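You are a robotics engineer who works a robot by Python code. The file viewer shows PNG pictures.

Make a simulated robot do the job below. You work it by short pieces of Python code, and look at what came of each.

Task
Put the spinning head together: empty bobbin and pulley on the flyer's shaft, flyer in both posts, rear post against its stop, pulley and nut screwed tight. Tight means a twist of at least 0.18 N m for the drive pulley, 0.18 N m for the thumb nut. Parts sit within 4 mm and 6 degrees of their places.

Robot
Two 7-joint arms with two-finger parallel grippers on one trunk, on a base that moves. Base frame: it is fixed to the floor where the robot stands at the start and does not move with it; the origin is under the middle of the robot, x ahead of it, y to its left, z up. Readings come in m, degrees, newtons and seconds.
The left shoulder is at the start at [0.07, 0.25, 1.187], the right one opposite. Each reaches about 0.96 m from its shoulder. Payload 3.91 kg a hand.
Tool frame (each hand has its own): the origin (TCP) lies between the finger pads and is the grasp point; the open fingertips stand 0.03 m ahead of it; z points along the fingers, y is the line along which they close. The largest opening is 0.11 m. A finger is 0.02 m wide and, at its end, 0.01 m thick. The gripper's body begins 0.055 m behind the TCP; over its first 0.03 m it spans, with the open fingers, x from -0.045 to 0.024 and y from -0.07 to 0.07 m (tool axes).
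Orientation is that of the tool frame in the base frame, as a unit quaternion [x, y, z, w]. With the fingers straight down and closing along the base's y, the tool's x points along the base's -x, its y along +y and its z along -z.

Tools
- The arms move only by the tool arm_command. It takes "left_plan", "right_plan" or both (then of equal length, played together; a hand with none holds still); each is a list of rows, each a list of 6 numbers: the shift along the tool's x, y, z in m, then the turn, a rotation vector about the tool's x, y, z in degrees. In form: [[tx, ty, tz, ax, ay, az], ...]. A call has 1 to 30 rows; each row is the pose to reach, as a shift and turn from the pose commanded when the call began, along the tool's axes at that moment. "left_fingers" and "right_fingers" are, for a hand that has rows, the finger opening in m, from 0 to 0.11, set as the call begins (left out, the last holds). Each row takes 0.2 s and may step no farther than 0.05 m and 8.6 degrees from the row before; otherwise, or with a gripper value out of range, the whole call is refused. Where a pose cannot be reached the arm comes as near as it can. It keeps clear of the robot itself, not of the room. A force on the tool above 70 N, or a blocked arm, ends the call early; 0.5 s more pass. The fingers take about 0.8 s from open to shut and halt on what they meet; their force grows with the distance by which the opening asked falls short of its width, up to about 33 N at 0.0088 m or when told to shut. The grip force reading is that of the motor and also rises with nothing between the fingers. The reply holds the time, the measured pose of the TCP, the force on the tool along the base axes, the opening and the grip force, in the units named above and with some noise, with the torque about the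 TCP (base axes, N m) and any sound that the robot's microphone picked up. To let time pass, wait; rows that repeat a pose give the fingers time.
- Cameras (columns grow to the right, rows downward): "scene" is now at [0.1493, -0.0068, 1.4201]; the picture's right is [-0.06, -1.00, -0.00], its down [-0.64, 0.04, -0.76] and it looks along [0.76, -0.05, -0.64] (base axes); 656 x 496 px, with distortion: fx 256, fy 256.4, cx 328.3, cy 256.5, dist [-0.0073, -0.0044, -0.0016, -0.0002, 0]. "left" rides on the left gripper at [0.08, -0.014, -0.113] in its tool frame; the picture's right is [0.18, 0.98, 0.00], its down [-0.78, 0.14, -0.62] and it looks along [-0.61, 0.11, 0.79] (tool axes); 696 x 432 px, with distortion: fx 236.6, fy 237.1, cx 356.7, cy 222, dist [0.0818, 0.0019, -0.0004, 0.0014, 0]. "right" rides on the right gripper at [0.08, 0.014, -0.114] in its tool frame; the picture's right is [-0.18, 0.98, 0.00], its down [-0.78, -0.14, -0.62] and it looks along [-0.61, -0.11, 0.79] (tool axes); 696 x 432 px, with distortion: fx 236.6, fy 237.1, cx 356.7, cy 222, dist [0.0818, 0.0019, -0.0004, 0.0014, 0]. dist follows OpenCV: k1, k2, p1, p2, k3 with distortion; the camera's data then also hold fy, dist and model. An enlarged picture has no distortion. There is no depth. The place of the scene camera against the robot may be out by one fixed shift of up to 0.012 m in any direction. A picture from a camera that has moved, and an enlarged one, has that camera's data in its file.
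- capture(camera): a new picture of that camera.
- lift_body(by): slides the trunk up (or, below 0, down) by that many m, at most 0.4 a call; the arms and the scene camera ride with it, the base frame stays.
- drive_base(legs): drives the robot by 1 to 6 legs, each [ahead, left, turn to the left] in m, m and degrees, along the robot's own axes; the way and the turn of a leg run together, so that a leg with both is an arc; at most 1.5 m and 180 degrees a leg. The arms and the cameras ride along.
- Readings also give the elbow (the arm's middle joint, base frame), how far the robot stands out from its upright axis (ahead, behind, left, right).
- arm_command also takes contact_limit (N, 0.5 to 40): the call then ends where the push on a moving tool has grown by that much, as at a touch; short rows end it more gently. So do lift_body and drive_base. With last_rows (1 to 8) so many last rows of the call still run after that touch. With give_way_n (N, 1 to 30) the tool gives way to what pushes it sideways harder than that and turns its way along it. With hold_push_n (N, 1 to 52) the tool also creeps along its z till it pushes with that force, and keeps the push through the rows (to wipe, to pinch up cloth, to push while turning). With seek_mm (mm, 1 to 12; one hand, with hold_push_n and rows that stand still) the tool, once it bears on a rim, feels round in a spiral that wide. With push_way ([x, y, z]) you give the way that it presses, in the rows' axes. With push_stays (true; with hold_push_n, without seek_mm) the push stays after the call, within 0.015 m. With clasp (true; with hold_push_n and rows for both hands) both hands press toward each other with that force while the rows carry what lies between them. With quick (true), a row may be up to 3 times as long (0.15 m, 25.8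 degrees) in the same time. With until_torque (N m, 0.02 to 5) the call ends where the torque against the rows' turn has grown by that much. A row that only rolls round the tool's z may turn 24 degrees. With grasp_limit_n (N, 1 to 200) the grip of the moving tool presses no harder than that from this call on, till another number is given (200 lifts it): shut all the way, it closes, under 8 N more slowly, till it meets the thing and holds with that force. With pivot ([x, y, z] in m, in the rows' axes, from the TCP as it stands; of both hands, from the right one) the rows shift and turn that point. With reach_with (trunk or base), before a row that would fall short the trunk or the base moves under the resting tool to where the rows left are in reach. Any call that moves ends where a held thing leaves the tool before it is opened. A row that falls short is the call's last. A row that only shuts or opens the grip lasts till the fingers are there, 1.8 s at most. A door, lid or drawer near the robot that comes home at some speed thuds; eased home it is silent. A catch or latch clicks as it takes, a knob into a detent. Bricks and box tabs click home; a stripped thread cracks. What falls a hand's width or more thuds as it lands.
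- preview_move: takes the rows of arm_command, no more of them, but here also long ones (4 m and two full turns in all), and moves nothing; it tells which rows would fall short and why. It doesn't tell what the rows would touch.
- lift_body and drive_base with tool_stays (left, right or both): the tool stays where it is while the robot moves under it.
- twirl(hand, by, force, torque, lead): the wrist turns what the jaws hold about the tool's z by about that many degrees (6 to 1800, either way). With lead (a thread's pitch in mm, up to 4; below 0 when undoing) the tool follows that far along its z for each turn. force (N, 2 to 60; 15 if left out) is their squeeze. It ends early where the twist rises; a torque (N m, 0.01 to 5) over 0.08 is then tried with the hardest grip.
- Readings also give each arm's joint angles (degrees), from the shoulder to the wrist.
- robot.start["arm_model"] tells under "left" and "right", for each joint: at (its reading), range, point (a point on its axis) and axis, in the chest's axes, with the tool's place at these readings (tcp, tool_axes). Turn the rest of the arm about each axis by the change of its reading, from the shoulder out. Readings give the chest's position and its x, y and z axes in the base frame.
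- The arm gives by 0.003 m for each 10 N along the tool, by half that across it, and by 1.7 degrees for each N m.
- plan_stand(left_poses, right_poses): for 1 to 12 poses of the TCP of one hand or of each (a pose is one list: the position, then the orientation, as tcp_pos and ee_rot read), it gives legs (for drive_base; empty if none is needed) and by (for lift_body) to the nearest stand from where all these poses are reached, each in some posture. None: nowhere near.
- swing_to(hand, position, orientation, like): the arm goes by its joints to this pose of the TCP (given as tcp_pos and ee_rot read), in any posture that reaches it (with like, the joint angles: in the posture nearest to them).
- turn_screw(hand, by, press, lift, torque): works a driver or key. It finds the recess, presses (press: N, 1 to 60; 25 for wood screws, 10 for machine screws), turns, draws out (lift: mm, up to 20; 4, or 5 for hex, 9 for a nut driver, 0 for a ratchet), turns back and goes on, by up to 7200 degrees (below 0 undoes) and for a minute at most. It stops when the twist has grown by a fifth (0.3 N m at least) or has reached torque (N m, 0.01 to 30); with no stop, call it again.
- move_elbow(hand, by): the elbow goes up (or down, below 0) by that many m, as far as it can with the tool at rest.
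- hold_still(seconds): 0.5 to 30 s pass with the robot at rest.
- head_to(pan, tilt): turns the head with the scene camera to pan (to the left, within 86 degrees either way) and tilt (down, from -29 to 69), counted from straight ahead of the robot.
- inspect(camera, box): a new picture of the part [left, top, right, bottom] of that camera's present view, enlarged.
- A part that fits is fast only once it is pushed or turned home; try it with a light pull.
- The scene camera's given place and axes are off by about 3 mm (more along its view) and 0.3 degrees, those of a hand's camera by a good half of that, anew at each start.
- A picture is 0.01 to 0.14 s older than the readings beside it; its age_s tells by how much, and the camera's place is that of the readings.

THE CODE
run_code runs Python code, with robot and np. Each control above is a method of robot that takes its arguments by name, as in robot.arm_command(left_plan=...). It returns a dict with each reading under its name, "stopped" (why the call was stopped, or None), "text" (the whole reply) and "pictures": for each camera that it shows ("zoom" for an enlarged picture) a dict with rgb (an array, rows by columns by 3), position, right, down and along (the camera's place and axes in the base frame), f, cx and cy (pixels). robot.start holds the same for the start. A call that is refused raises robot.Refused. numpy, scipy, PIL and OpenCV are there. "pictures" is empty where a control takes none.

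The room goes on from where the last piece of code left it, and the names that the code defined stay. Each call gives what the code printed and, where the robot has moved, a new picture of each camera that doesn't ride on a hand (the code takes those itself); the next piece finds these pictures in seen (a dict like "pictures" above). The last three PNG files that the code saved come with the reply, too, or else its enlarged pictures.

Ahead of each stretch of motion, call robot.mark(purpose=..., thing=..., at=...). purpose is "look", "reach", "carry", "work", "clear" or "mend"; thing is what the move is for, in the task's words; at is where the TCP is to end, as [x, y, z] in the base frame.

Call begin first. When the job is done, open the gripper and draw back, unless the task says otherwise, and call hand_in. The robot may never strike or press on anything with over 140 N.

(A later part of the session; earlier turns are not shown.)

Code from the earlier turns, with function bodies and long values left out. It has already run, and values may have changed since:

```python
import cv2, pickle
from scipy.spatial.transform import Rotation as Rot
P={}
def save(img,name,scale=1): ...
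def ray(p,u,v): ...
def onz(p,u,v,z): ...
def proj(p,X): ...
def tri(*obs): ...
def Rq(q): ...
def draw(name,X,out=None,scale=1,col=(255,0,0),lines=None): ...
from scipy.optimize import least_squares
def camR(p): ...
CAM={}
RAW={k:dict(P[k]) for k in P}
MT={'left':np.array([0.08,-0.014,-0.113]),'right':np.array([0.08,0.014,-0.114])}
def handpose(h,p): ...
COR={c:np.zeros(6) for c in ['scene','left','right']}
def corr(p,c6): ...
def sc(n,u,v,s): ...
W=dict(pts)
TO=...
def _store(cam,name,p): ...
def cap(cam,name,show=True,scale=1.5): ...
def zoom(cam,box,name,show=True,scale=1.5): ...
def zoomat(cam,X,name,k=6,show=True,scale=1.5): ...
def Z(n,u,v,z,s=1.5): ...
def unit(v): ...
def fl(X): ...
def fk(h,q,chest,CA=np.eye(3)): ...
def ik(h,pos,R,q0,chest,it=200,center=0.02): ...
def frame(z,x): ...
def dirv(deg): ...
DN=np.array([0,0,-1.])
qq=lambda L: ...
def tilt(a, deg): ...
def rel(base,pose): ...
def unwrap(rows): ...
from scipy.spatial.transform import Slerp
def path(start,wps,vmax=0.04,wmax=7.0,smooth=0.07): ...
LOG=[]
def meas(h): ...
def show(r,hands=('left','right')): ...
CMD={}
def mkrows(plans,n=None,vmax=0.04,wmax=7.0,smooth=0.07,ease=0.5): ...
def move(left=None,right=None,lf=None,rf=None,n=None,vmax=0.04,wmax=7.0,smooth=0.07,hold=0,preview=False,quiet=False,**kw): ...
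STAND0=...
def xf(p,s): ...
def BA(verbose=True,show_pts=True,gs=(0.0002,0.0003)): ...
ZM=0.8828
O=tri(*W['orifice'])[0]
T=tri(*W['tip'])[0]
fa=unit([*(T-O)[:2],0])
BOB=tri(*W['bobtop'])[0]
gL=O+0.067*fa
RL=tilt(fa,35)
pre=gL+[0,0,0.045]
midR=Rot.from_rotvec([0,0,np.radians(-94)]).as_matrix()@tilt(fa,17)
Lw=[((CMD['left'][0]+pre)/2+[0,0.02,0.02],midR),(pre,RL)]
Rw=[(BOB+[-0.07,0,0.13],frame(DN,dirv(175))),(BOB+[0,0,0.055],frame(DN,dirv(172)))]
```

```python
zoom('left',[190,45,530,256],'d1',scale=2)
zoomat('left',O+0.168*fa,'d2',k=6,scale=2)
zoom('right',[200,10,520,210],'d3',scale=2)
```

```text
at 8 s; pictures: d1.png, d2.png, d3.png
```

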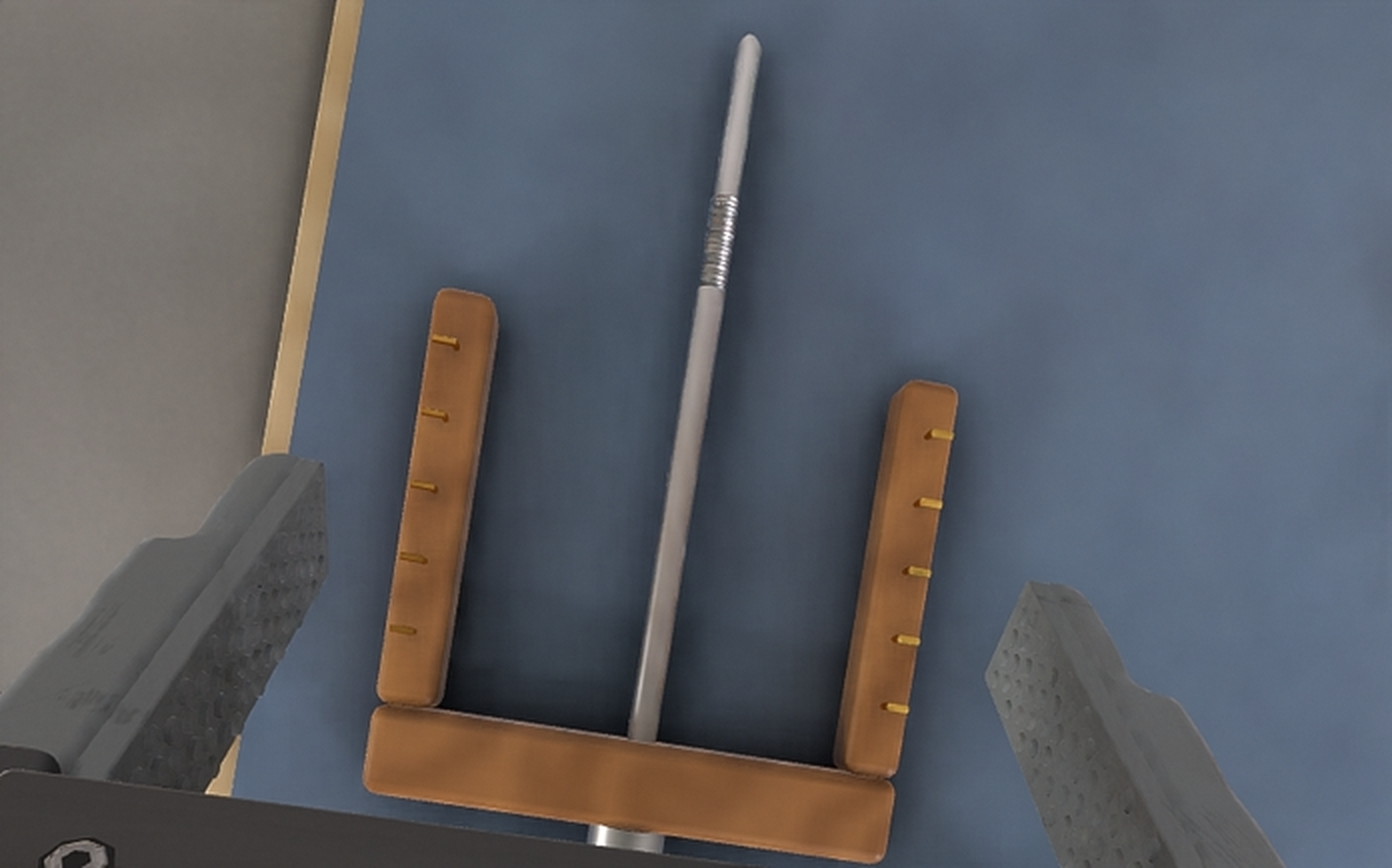

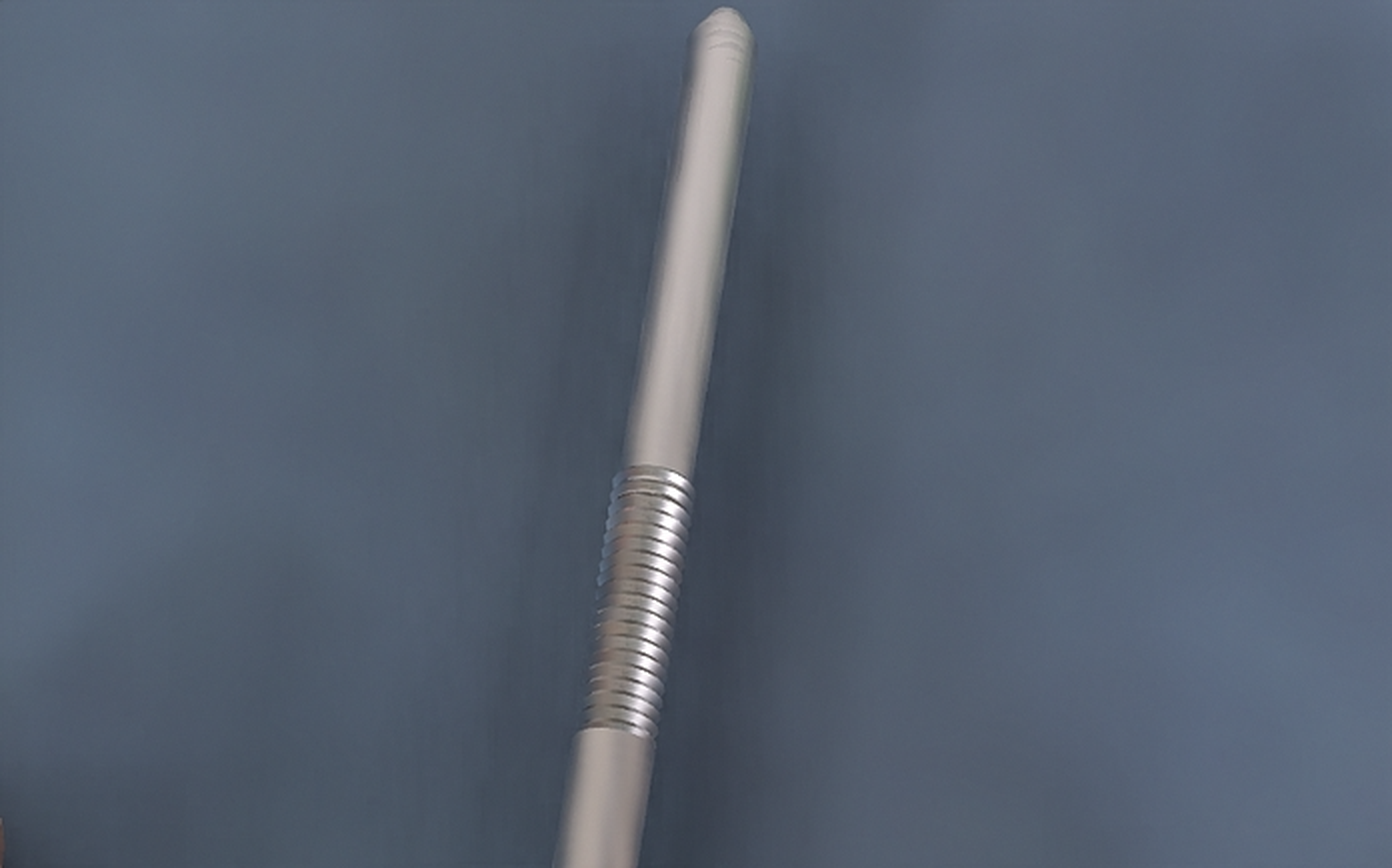

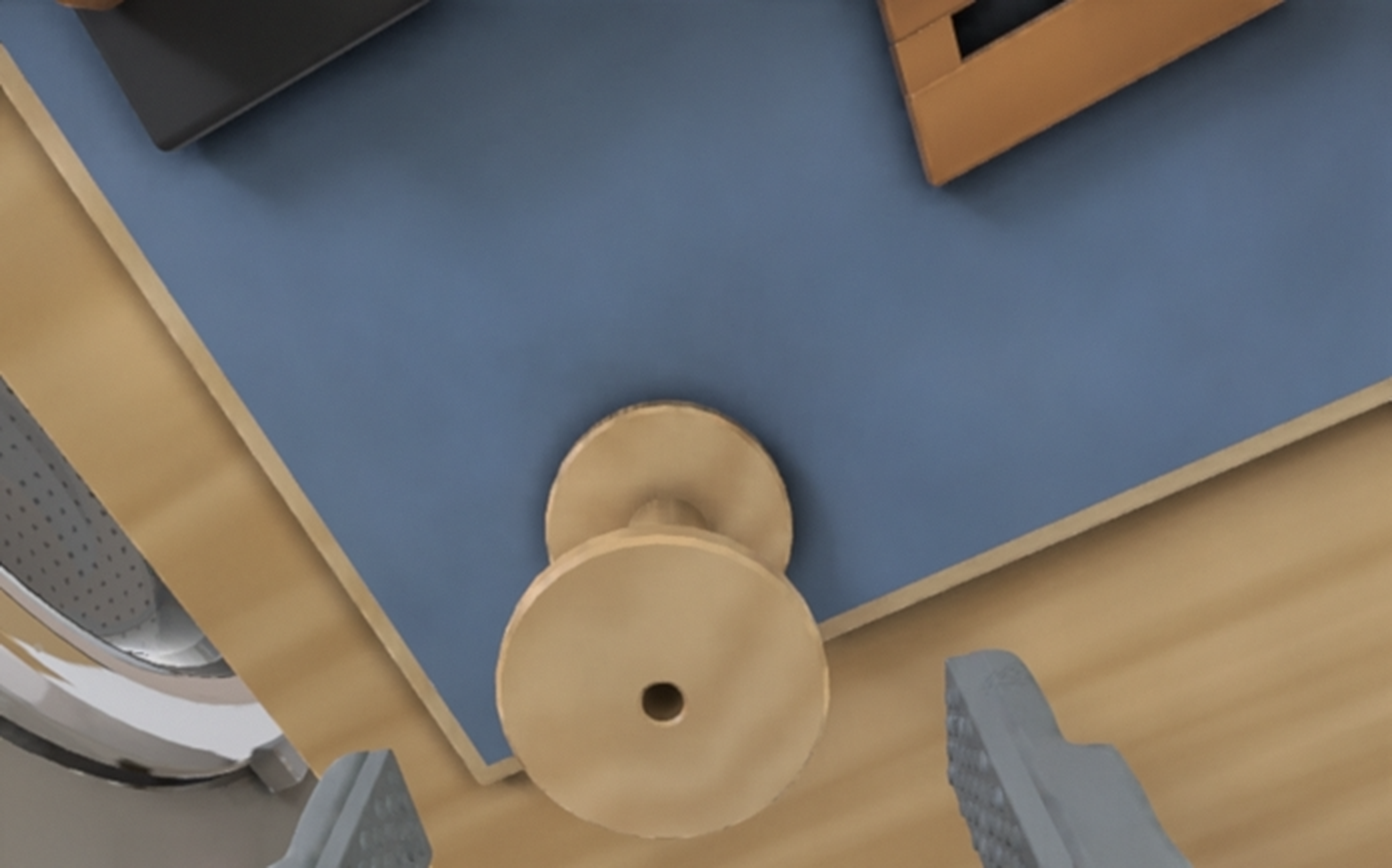

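```python
W['tip']=[sc('a1',691,801,2),sc('d2',726,9,2),('lz1',277,405)]
W['pulley'].append(sc('l2',1183.5,280.5,2))
W['bobtop'].append(sc('d3',663.5,703,2)); W['matFR'].append(sc('d3',489,766,2)); W['footFR'].append(sc('d3',935,186,2)); W['slotFR'].append(sc('d3',963,61,2)); W['slotNR'].append(sc('d3',950,15,2))
W['hookL1']=[sc('d1',445,340,2),sc('a1',938,585,2),sc('fly',250,267,1.5)]
W['hookL5']=[sc('d1',403,629,2),sc('a1',1007,374,2),sc('fly',195,435,1.5)]
W['hookR1']=[sc('d1',942,435,2),sc('a1',583,574,2),sc('fly',691,208,1.5)]
W['hookR5']=[sc('d1',898,709,2),sc('a1',624,364,2),sc('fly',664,367,1.5)]
BA()
def ortho(name,o,ex,ey,xr,yr,res=0.0002):
    xs=np.arange(xr[0],xr[1],res); ys=np.arange(yr[1],yr[0],-res)
    X=np.array(o)+xs[None,:,None]*np.array(ex)+ys[:,None,None]*np.array(ey)
    uv=proj(name,X.reshape(-1,3)).reshape(len(ys),len(xs),2).astype(np.float32)
    return cv2.remap(np.ascontiguousarray(P[name]['rgb']).astype(np.uint8),uv[...,0],uv[...,1],cv2.INTER_CUBIC)
def grid(img,xr,yr,res,step=0.01):
    img=img.copy(); ov=img.copy()
    for x in np.arange(np.ceil(xr[0]/step)*step,xr[1],step):
        u=int(round((x-xr[0])/res)); cv2.line(ov,(u,0),(u,img.shape[0]),(0,255,0),1); cv2.putText(img,'%d'%round(x*1000),(u+2,12),0,0.4,(255,255,0)); cv2.putText(ov,'%d'%round(x*1000),(u+2,12),0,0.4,(255,255,0))
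    for y in np.arange(np.ceil(yr[0]/step)*step,yr[1],step):
        v=int(round((yr[1]-y)/res)); cv2.line(ov,(0,v),(img.shape[1],v),(255,0,0) if abs(y)<1e-6 else (0,255,0),1); cv2.putText(img,'%d'%round(y*1000),(2,v-2),0,0.4,(255,255,0)); cv2.putText(ov,'%d'%round(y*1000),(2,v-2),0,0.4,(255,255,0))
    return cv2.addWeighted(img,0.6,ov,0.4,0)
def og(name,o,ex,ey,xr,yr,res=0.0002,step=0.01): return grid(ortho(name,o,ex,ey,xr,yr,res),xr,yr,res,step)
O=tri(*W['orifice'])[0]; T=tri(*W['tip'])[0]; fa=unit([*(T-O)[:2],0]); fb=np.array([-fa[1],fa[0],0])
Oz=np.r_[O[:2],(O[2]+T[2])/2]
save(og('d1',Oz,fa,fb,(0.02,0.21),(-0.06,0.06),0.00015),'o1')
save(og('d2',Oz,fa,fb,(0.135,0.175),(-0.008,0.008),0.00003,0.005),'o2')
for h,m,p,R in LOG: print(h,m[1].T@(p-m[0])*1000,np.degrees(Rot.from_matrix(m[1].T@R).as_rotvec()))
```

```text
rms 0.5636523578720108 1.9629391160261989
scene [ 7.6779  3.5973 11.1058] [ 0.1385  0.1855 -0.0141] [0.6477 0.6932 0.6656] [0.0612 0.0581 0.0497]
left [ 0.3266 -1.5455  0.2405] [-0.1873  0.1404 -0.2454] [0.1701 0.3742 0.7174] [0.054  0.0415 0.0412]
right [ 1.8346 -3.0703  3.6817] [ 0.031  -0.0113 -0.17  ] [0.1597 0.3637 0.7149] [0.0619 0.0452 0.0475]
[ 0.0239  0.0457  0.0251 -0.0634  0.0097  0.0555  0.0298] stand [-0.0003 -0.0024  0.0015] [0.0003 0.0007 0.0008]
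nut (array([0.629 , 0.2264, 0.8908]), [0.0001, 0.0002, 0.0002, 0.0004]) [0.0004 0.0004 0.0011]
pulley (array([0.7891, 0.1351, 0.8938]), [0.0006, 0.0001, 0.0009, 0.0006, 0.001, 0.0003]) [0.0004 0.0003 0.0009]
tip (array([0.7964, 0.3386, 0.8885]), [0.0003, 0.0003, 0.0001]) [0.0007 0.0004 0.0013]
studtop (array([ 0.7449, -0.2472,  0.9302]), [0.0004, 0.0004, 0.0007, 0.0009, 0.0005]) [0.0005 0.0004 0.001 ]
orifice (array([0.6   , 0.3062, 0.8909]), [0.0002, 0.0001, 0.0001]) [0.0005 0.0005 0.0013]
matL (array([0.547 , 0.3834, 0.8806]), [0.0002, 0.0002]) [0.001  0.0014 0.0022]
matR (array([ 0.6418, -0.3371,  0.8792]), [0.0006, 0.0006, 0.0007, 0.0006, 0.0004]) [0.0006 0.0005 0.0011]
tabR (array([ 0.5971, -0.3928,  0.8701]), [0.0006, 0.0005, 0.0008]) [0.0008 0.0008 0.0012]
brass (array([0.5733, 0.0613, 0.8725]), [0.0001, 0.0001, 0.0001]) [0.0005 0.0005 0.0011]
matFL (array([0.8632, 0.4259, 0.8799]), [0.0004, 0.0004]) [0.0019 0.0017 0.0018]
matFR (array([ 0.9568, -0.2965,  0.8796]), [0.0002, 0.0004, 0.0002, 0.0003]) [0.0008 0.0005 0.0013]
bobtop (array([ 0.9091, -0.2276,  0.9704]), [0.0003, 0.0006, 0.0004, 0.0002]) [0.0006 0.0004 0.0011]
fullbob (array([0.8419, 0.0553, 0.97  ]), [0.0003, 0.0003]) [0.0011 0.0006 0.0012]
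fbo (array([ 0.7226, -0.0136,  0.9798]), [0.0003, 0.0003, 0.0002, 0.0004]) [0.0006 0.0003 0.001 ]
rbf (array([ 0.8279, -0.0747,  0.9492]), [0.0002, 0.0001, 0.0003]) [0.0009 0.0005 0.0012]
footFR (array([ 0.8602, -0.1569,  0.8878]), [0.0, 0.0004, 0.0006, 0.0005, 0.0004]) [0.0005 0.0003 0.0009]
footNR (array([ 0.8209, -0.1618,  0.888 ]), [0.0001, 0.0003, 0.0004, 0.0003]) [0.0006 0.0004 0.001 ]
slotFR (array([ 0.8429, -0.1491,  0.8882]), [0.0005, 0.0003, 0.0007, 0.0004, 0.0002]) [0.0004 0.0003 0.0009]
slotNR (array([ 0.8355, -0.1502,  0.888 ]), [0.0002, 0.0006, 0.0007, 0.0004, 0.0004]) [0.0004 0.0003 0.0009]
stopNR (array([ 0.7176, -0.1795,  0.9168]), [0.0006, 0.0008, 0.0004, 0.0008]) [0.0005 0.0004 0.001 ]
stopFR (array([ 0.7604, -0.1756,  0.9172]), [0.0006, 0.0006, 0.0007]) [0.0005 0.0004 0.001 ]
studbase (array([ 0.7447, -0.2469,  0.911 ]), [0.0005, 0.0007, 0.0003]) [0.0006 0.0005 0.001 ]
hookL1 (array([0.7152, 0.3755, 0.8987]), [0.0001, 0.0007, 0.0008]) [0.0005 0.0005 0.0014]
hookL5 (array([0.6602, 0.3669, 0.8988]), [0.0003, 0.0006, 0.0006]) [0.0004 0.0004 0.0012]
hookR1 (array([0.7308, 0.2773, 0.8973]), [0.0001, 0.0004, 0.0005]) [0.0004 0.0003 0.0011]
hookR5 (array([0.6756, 0.2685, 0.8982]), [0.0002, 0.0004, 0.0005]) [0.0004 0.0003 0.001 ]
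left [-2.3027  1.5699  0.158 ] [-0.065  -0.1118 -0.054 ]
right [1.7823 0.0658 1.5506] [-0.0878 -0.0635 -0.0061]
left [ 1.4263  1.5018 -0.2654] [-0.2567  0.0955 -0.0491]
right [-0.2381 -0.9602  0.5161] [-0.2298 -0.0739 -0.1144]
at 8 s; pictures: o1.png, o2.png
```

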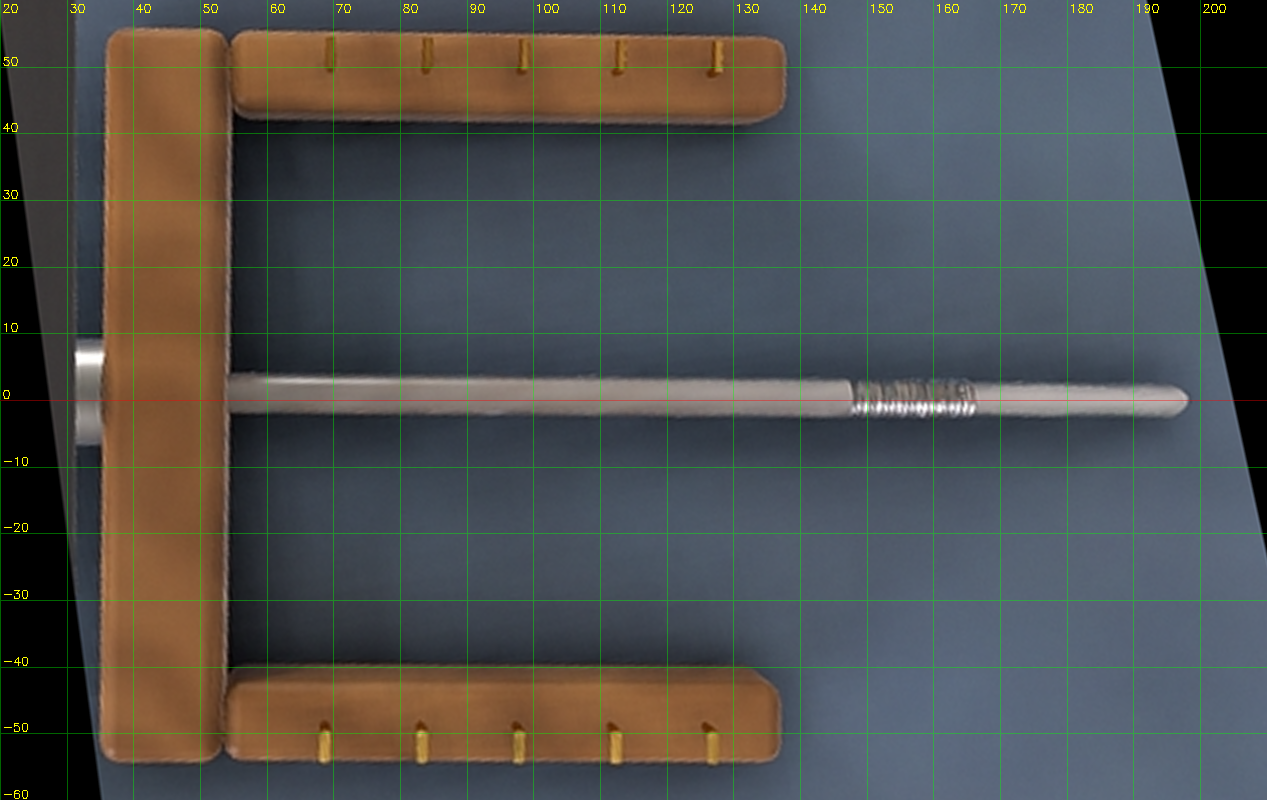

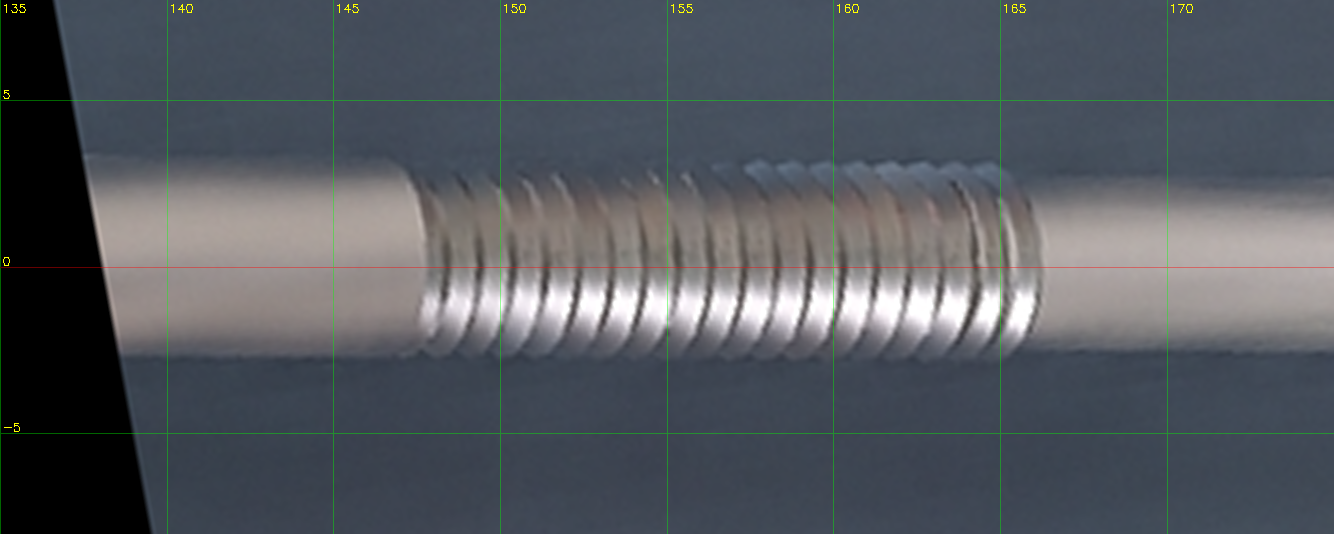

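```python
ZM=0.8797
O=O+0.0015*fb; fa=unit([*(T-O)[:2],0]); fb=np.array([-fa[1],fa[0],0])
BOB=tri(*W['bobtop'])[0]; BOB=onz(*sc('d3',663.5,703,2),BOB[2])
for h in MT: CMD[h]=meas(h)
gL=O+0.068*fa; gL[2]=ZM+0.0303+0.002; RL=tilt(fa,35)
RB=frame(DN,dirv(172)); gB=BOB+[0,0,0.03-0.014]
robot.mark(purpose='reach',thing='flyer (left hand) and empty bobbin (right hand)',at=[float(v) for v in gL])
r=move(left=[(gL+[0,0,0.03],RL),(gL,RL)],right=[(gB+[0,0,0.025],RB),(gB,RB)],n=10,contact_limit=5)
zoom('left',[190,5,530,216],'e1',scale=2)
zoom('right',[230,100,490,262],'e2',scale=2)
zoomat('scene',gB-[0,0,0.04],'e3',k=6)
```

```text
t 10.8 stopped: None chest [0.1846, 0.0297, 1.1864]
  left pos [0.6676 0.3166 0.9125] rd [0.6686, 0.3167, 0.9116] F [-0.2, 0.4, 3.1] T [0.21, -0.01, 0.0] gap 0.1103 0.0 q [75.9, 66.8, -98.0, 135.8, -145.2, 75.7, 88.0] el [0.4224, 0.6375, 1.1404]
     err mm [ 0.73 -1.64  0.52] deg [ 0.14 -0.25 -0.15]
  right pos [ 0.9078 -0.2287  0.9875] rd [0.9078, -0.2281, 0.9871] F [0.0, 0.1, 0.7] T [-0.01, -0.01, 0.02] gap 0.0802 0.0 q [88.5, 34.1, -88.2, 70.2, -91.5, 89.9, -135.9] el [0.5926, -0.4314, 1.1771]
     err mm [-1.61 -1.13  1.07] deg [ 0.26 -0.02 -0.35]
  extra {"left joints allow a turn about the tool's z of": [280.0, -90.0], "right joints allow a turn about the tool's z of": [310.0, -30.0]}
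at 11 s; pictures: scene, e1.png, e2.png, e3.png
```

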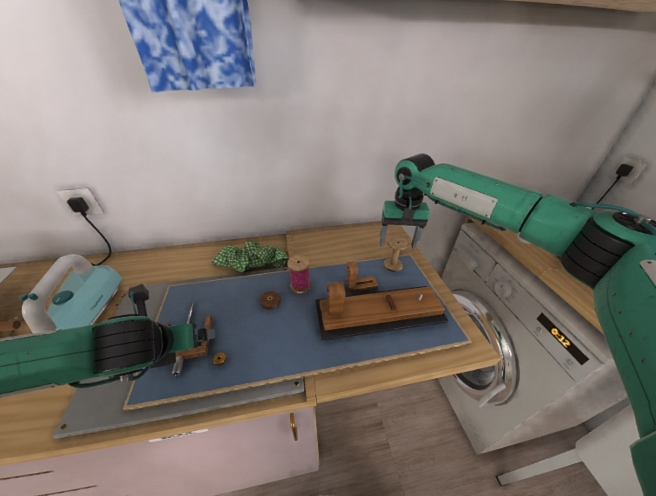

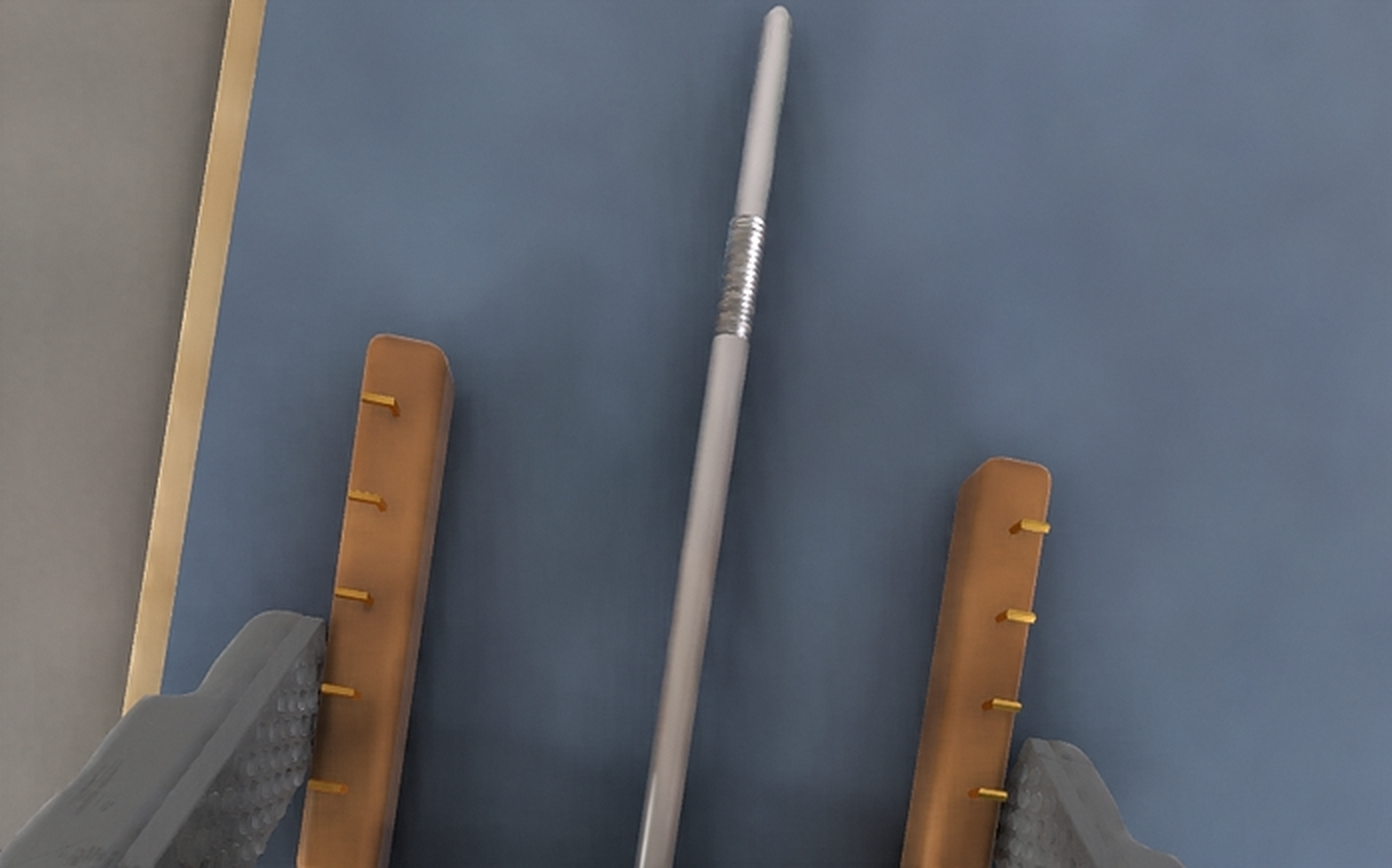

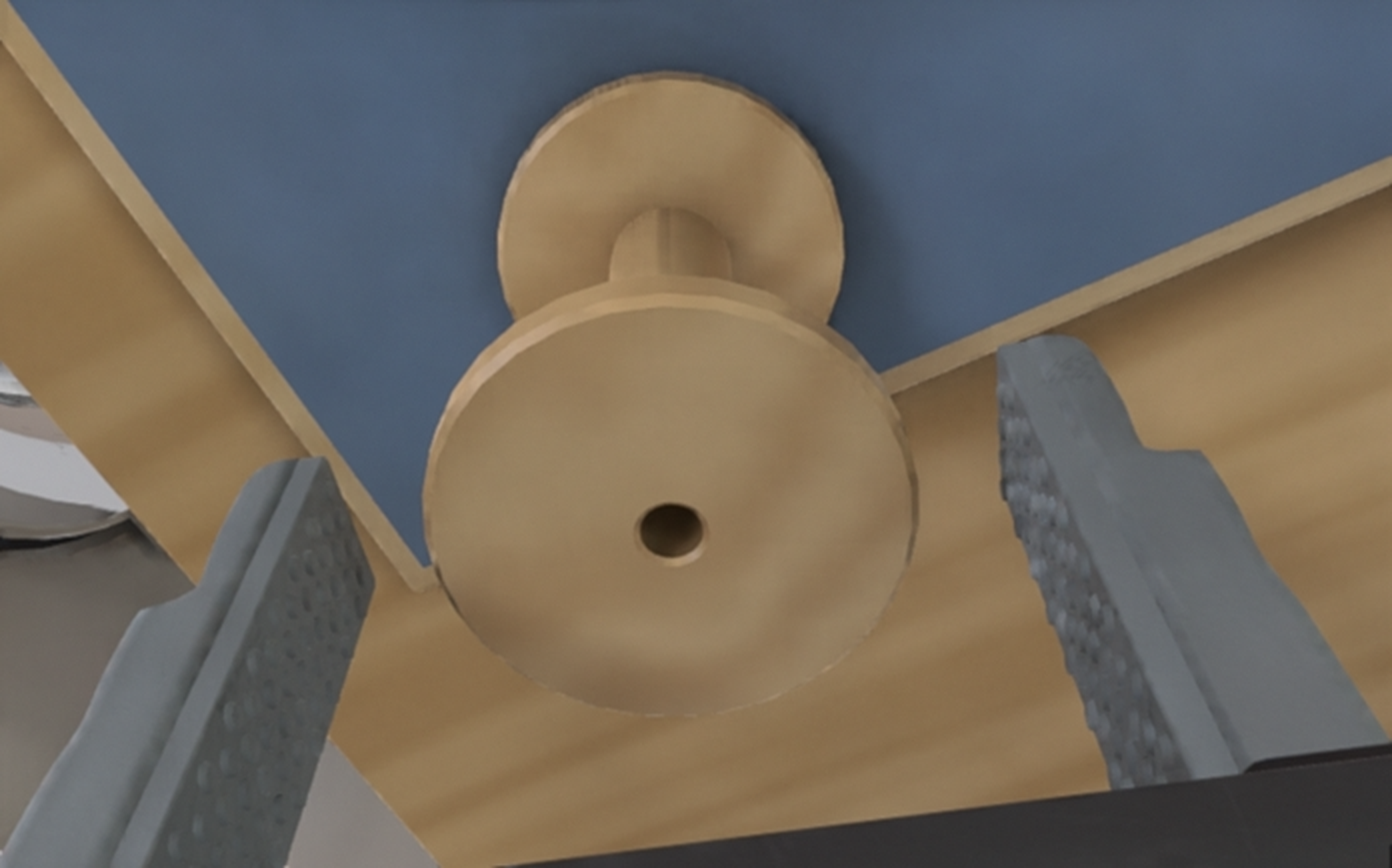

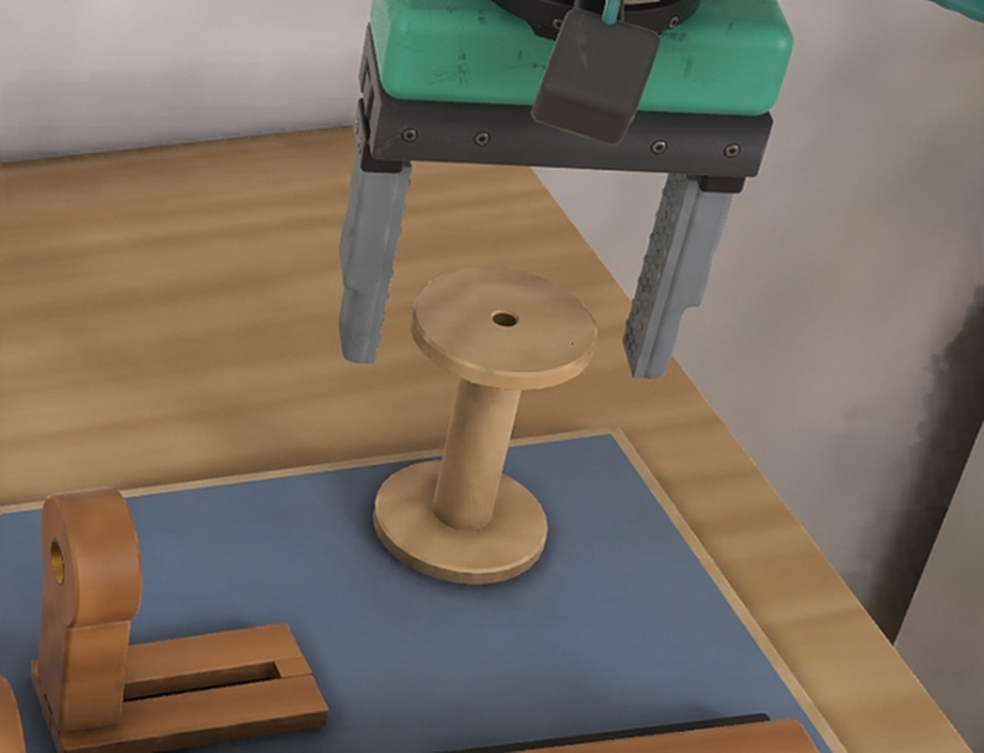

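```python
for k,o in [('bobtop',sc('e2',672,534,2)),('bobtop',sc('e3',505,318,1.5)),('matFR',sc('e2',423,568,2)),('matFR',sc('e3',611,434,1.5)),('tip',sc('e1',780,6,2)),('hookL1',sc('e1',378,400,2)),('hookL5',sc('e1',325,786,2)),('hookR1',sc('e1',1035,526,2)),('hookR5',sc('e1',992,795,2))]:
    X=tri(*W[k])[0]; oo,d=ray(*o); e=oo+d*((X-oo)@d)-X; print(k,o[0],np.round(e*1000,2))
Oz=np.r_[O[:2],0.8897]
save(og('e1',Oz,fa,fb,(0.04,0.21),(-0.07,0.07),0.00015),'o1')
cap('left','l3',scale=2)
zoomat('scene',O+0.06*fa-0.03*fb,'e4',k=6)
```

```text
bobtop e2 [-0.73 -0.59 -0.32]
bobtop e3 [ 0.13  0.41 -0.06]
matFR e2 [-1.36 -0.97 -0.35]
matFR e3 [-0.05  0.4  -0.29]
tip e1 [ 0.6  -1.    0.44]
hookL1 e1 [ 0.67 -0.41  0.1 ]
hookL5 e1 [ 0.64 -0.13 -0.06]
hookR1 e1 [ 0.83 -0.91  0.67]
hookR5 e1 [14.32  1.94  1.39]
at 11 s; pictures: o1.png, l3.png, e4.png
```

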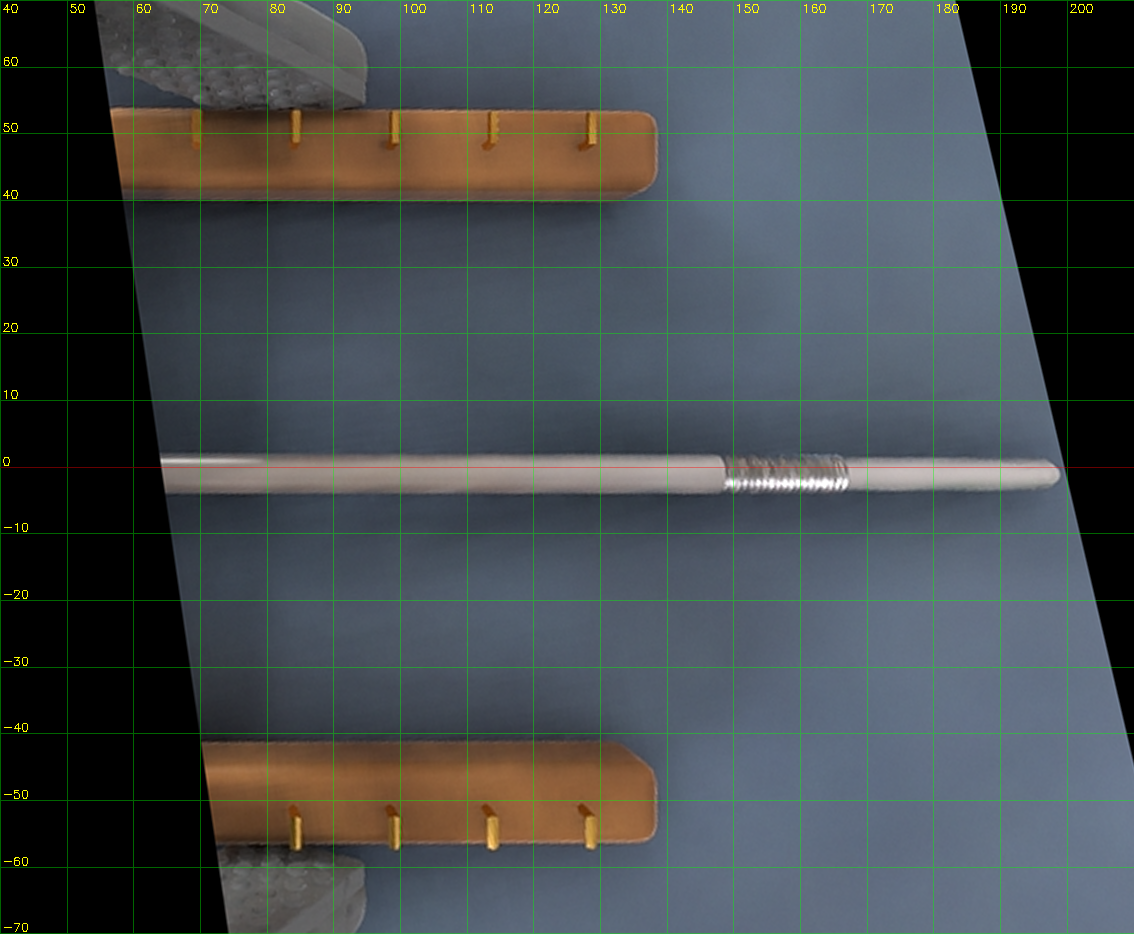

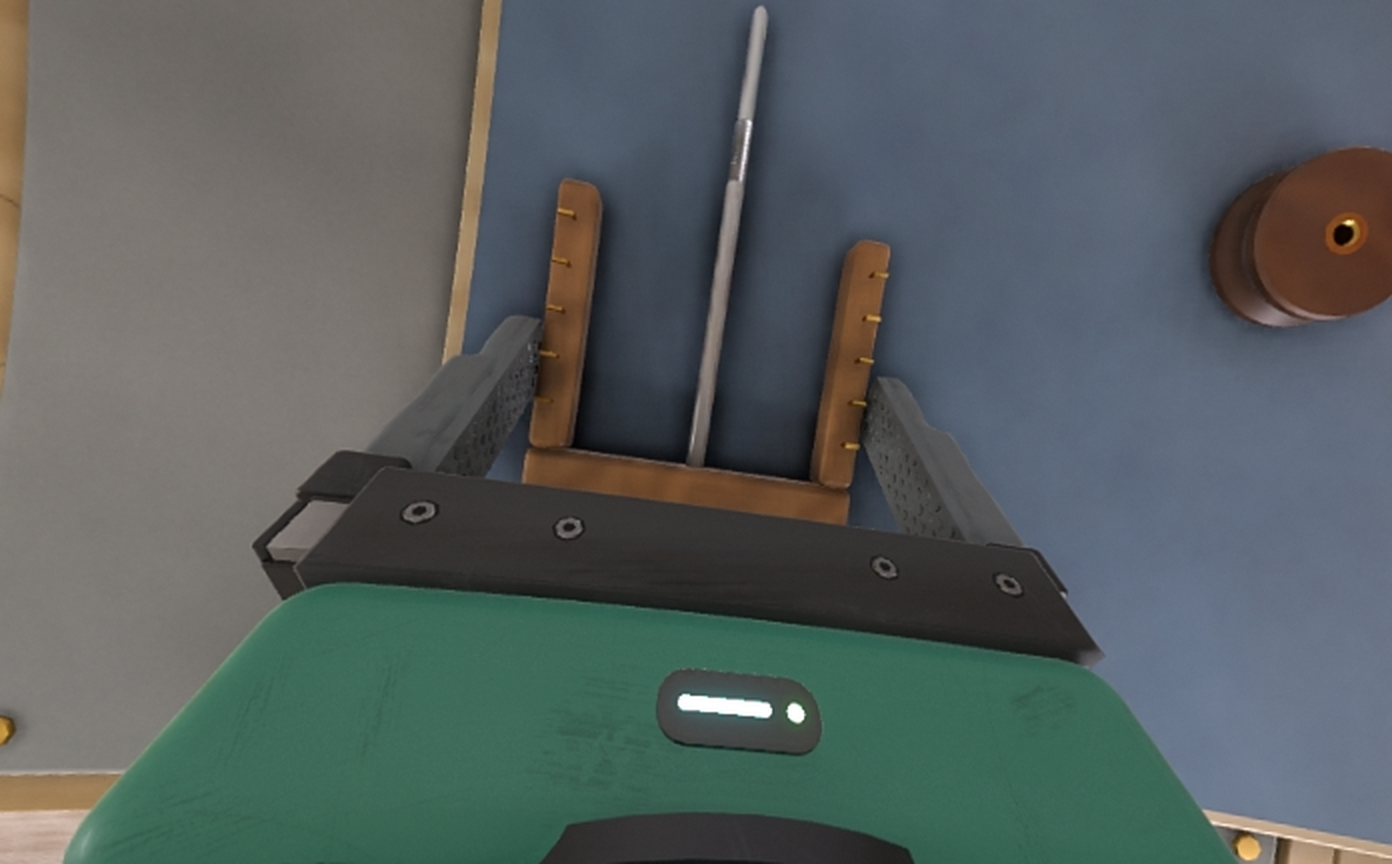

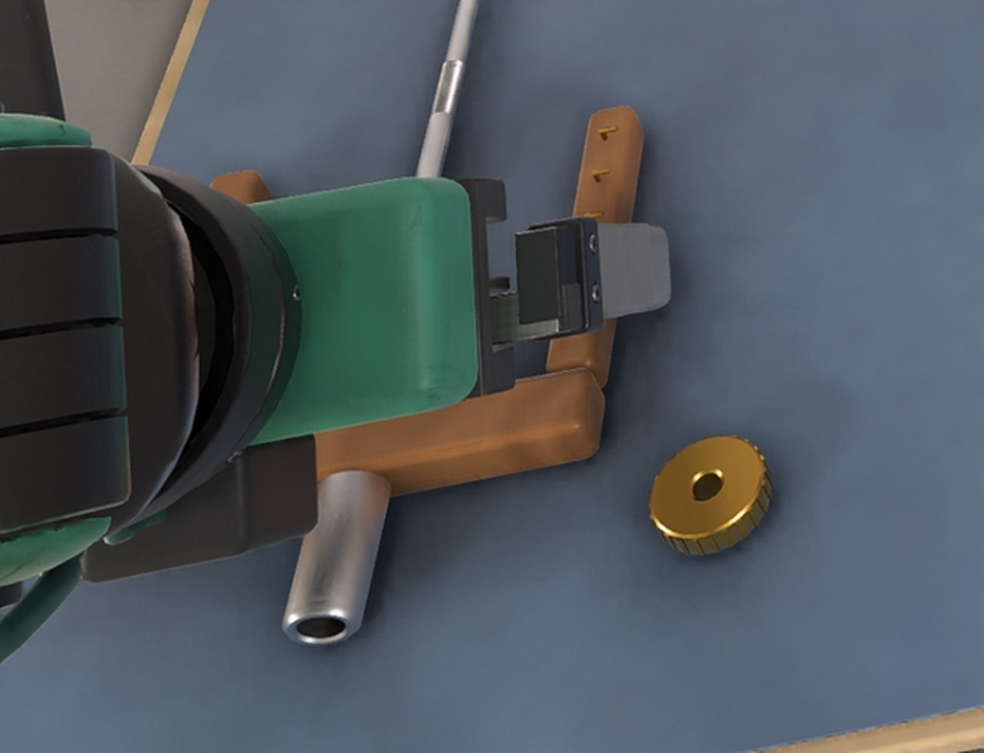

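```python
def blend(h,K=0.3):
    _,m,p,R=[l for l in LOG if l[0]==h][-1]
    pm=(m[0]+p)/2; e=(Rot.from_matrix(m[1]@CMD[h][1].T).as_rotvec()+Rot.from_matrix(R@CMD[h][1].T).as_rotvec())/2
    CMD[h]=(CMD[h][0]+K*(pm-CMD[h][0]),Rot.from_rotvec(K*e).as_matrix()@CMD[h][1])
def toolcam(name):
    h=CAM[name]; t,R=handpose(h,RAW[name]); p=dict(P[name]); p['position']=R.T@(p['position']-t)
    for k in('right','down','along'): p[k]=R.T@p[k]
    return p
for h in MT: blend(h,0.5)
robot.mark(purpose='reach',thing='flyer (left hand) and empty bobbin (right hand)',at=[float(v) for v in gL])
r=move(left=[(CMD['left'][0]+[0,0,0.0012],CMD['left'][1])],right=[(gB,RB)],n=1,hold=3,lf=0.0,rf=0.0)
for h in MT: blend(h,0.35)
zoom('left',[180,0,540,224],'f1',scale=2)
zoom('right',[260,112,460,236],'f2',scale=2)
```

```text
t 12.0 stopped: None chest [0.1866, 0.0298, 1.1864]
  left pos [0.6677 0.3167 0.9126] rd [0.6697, 0.3176, 0.9112] F [-0.5, 0.9, -0.4] T [-0.03, -0.08, 0.0] gap 0.1071 32.9 q [76.0, 66.7, -97.8, 135.6, -144.8, 75.7, 87.8] el [0.4224, 0.6375, 1.1404]
     err mm [ 0.23 -0.7  -0.68] deg [-0.02 -0.04 -0.1 ]
  right pos [ 0.9094 -0.2284  0.9864] rd [0.909, -0.2276, 0.9871] F [0.0, 0.2, 0.2] T [-0.02, 0.01, -0.04] gap 0.0563 33.2 q [88.4, 34.0, -88.2, 69.9, -91.4, 90.0, -136.5] el [0.5918, -0.4293, 1.1752]
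     err mm [ 0.06 -0.78 -0.06] deg [0.16 0.11 0.22]
  extra {'left_mean force': [-0.13, 0.12, 0.09], 'right_mean force': [-0.29, 0.01, 0.06], "left joints allow a turn about the tool's z of": [280.0, -90.0], "right joints allow a turn about the tool's z of": [310.0, -30.0]}
at 12 s; pictures: scene, f1.png, f2.png
```

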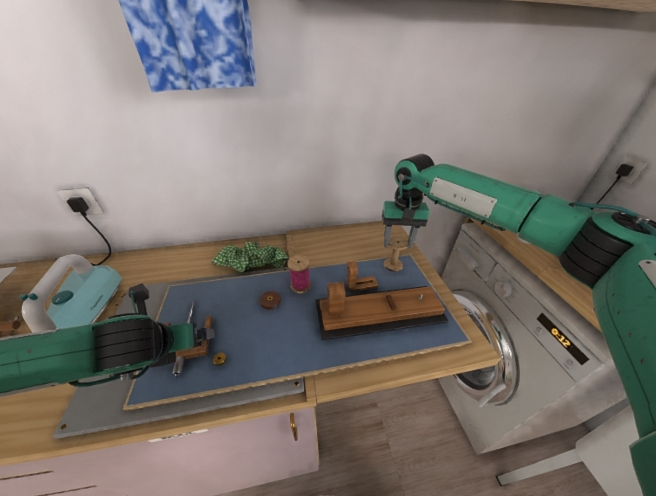

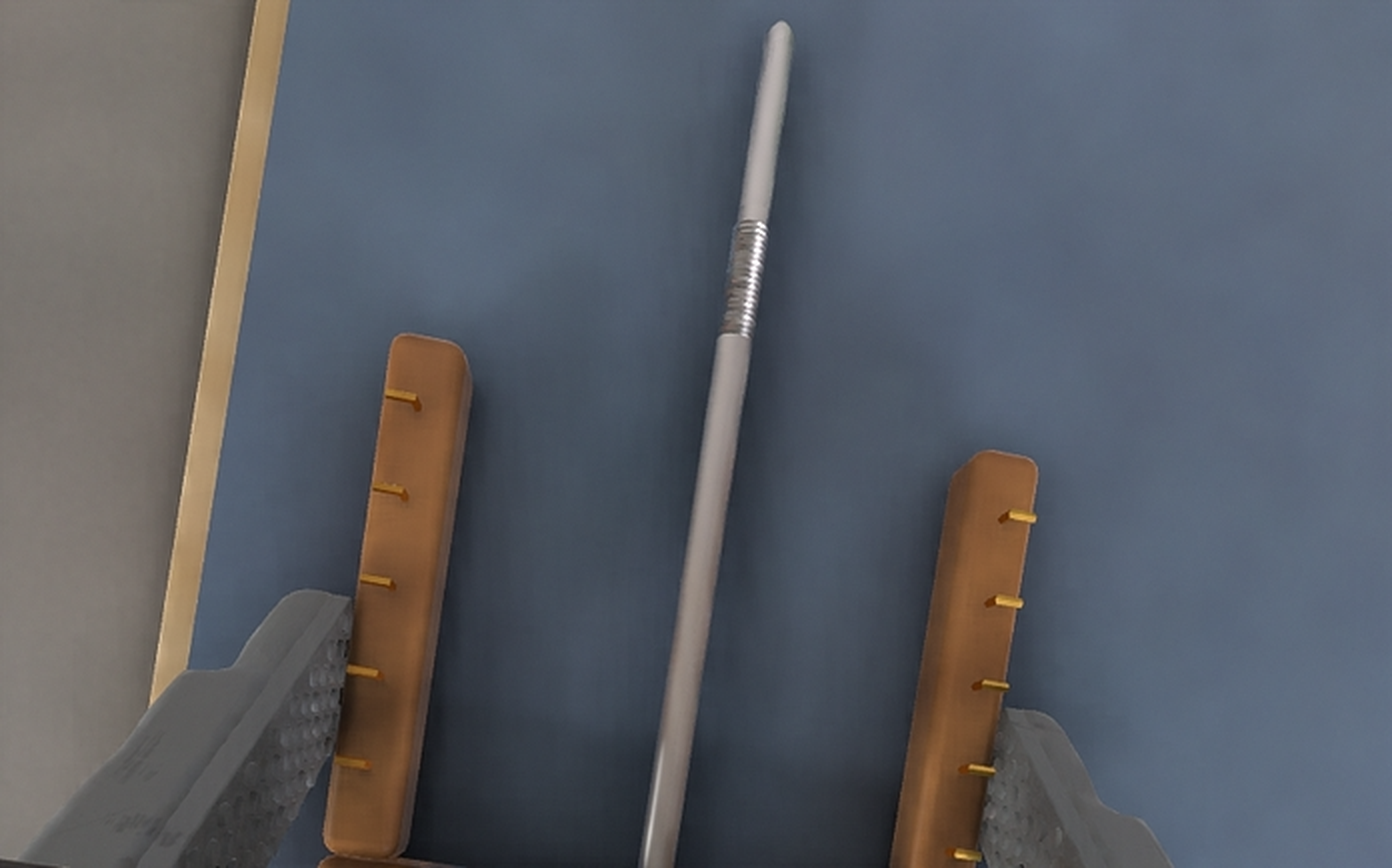

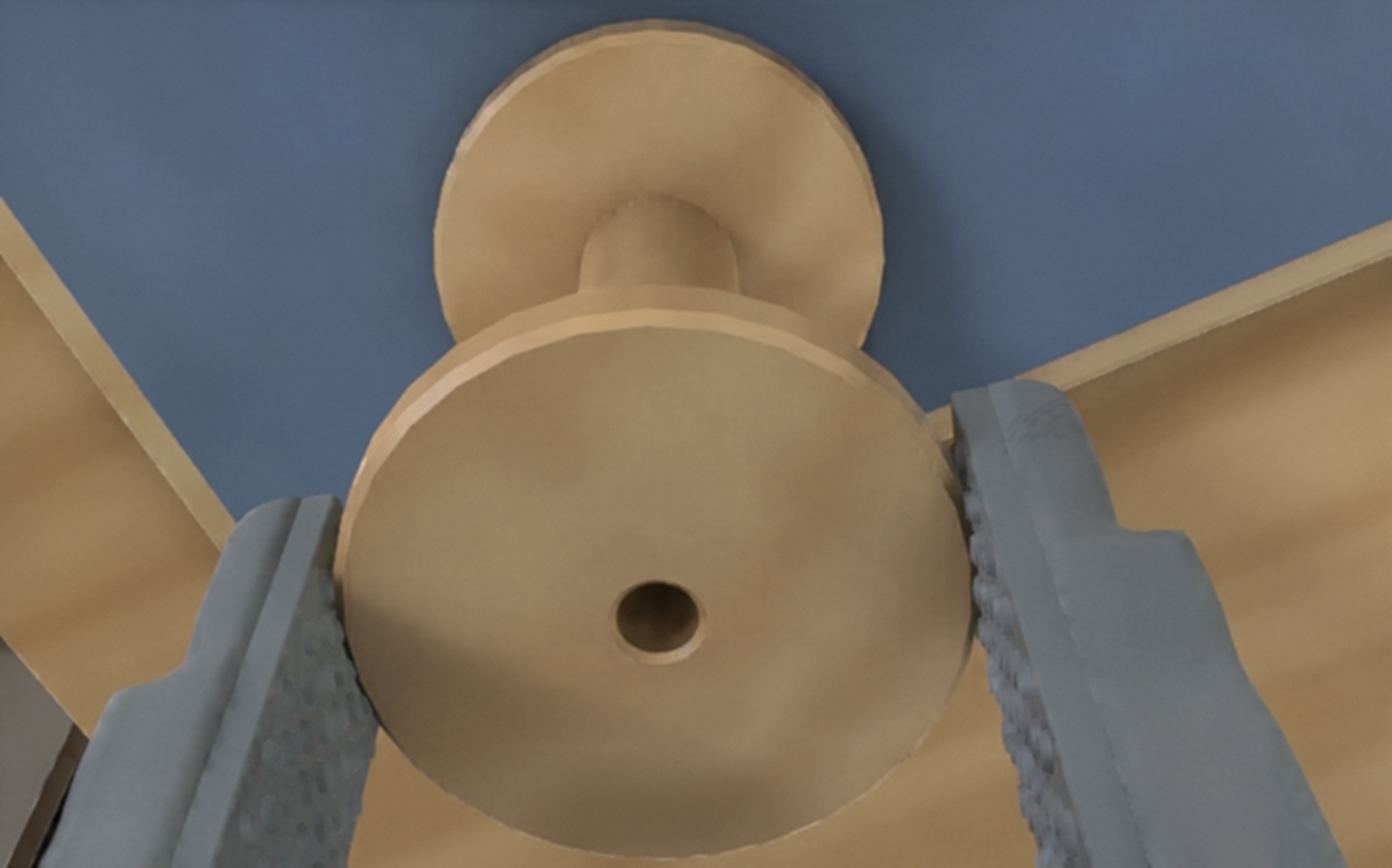

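```python
tL,RLc=CMD['left']
O3=np.r_[O[:2],0.8902]; T3=np.r_[T[:2],0.8890]
Ot=RLc.T@(O3-tL); at=unit(RLc.T@(T3-O3)); print(Ot,at,np.linalg.norm(T3-O3))
FBO=tri(*W['fbo'])[0]; STUD=tri(*W['studtop'])[0]; ba=unit([*(STUD-FBO)[:2],0]); bb=np.array([-ba[1],ba[0],0]); print('base yaw',np.degrees(np.arctan2(ba[1],ba[0])))
A=np.array([0.60,0.23,1.09]); RA=tilt(ba,35)
LEN=0.1985
tipW=A+RA@(Ot+LEN*at); aW=RA@at
RR=frame(-aW,-bb); pR=tipW+aW*(0.03+0.106)
Rmid=Slerp([0,1],Rot.from_matrix([RB,RR]))(0.42).as_matrix()
Lw=[(tL+[0,0,0.05],RLc),(A,RA)]
Rw=[(CMD['right'][0]+[-0.005,0,0.06],CMD['right'][1]),(np.array([0.78,-0.16,1.13]),Rmid),(pR,RR)]
pp=move(left=Lw,right=Rw,vmax=0.03,wmax=6.5,preview=True)
for (pl,Rl),(pr,Rr) in zip(pp['left'],pp['right']): print(pl+Rl@(Ot+LEN*at),pr+Rr@[0,0,0.106])
```

```text
[-0.0693 -0.0009 -0.0211] [ 0.8148 -0.0021  0.5797] 0.19907662034154092
base yaw -84.53266557441746
left rows 18 max step 0.0228 6.13
right rows 18 max step 0.0262 6.13
every row is in reach
[0.7956 0.3371 0.9017] [ 0.9074 -0.2267  0.894 ]
[0.7949 0.3317 0.9244] [ 0.9018 -0.2226  0.9195]
[0.7931 0.3204 0.9412] [ 0.8915 -0.2125  0.9412]
[0.7896 0.3039 0.9527] [ 0.8758 -0.1957  0.9591]
[0.7843 0.285  0.9617] [ 0.857  -0.1752  0.9755]
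[0.7773 0.2657 0.9701] [ 0.8371 -0.1538  0.9924]
[0.7689 0.2467 0.9785] [ 0.8169 -0.1325  1.0097]
[0.7591 0.2282 0.9868] [ 0.7968 -0.1114  1.0259]
[0.748  0.2103 0.9952] [ 0.7772 -0.09    1.0379]
[0.7356 0.1932 1.0035] [ 0.7581 -0.0682  1.0442]
[0.722  0.1771 1.0118] [ 0.7393 -0.0465  1.0469]
[0.7074 0.1619 1.0202] [ 0.7206 -0.0254  1.0488]
[0.6918 0.1479 1.0285] [ 0.7019 -0.0053  1.051 ]
[0.6755 0.1351 1.0369] [0.683  0.0137 1.0538]
[0.6584 0.1237 1.0452] [0.6641 0.0317 1.0569]
[0.6408 0.1136 1.0535] [0.6451 0.0484 1.0604]
[0.6228 0.1049 1.0619] [0.6261 0.064  1.064 ]
[0.6137 0.1011 1.066 ] [0.6166 0.0713 1.0658]
at 12 s; pictures: scene
```

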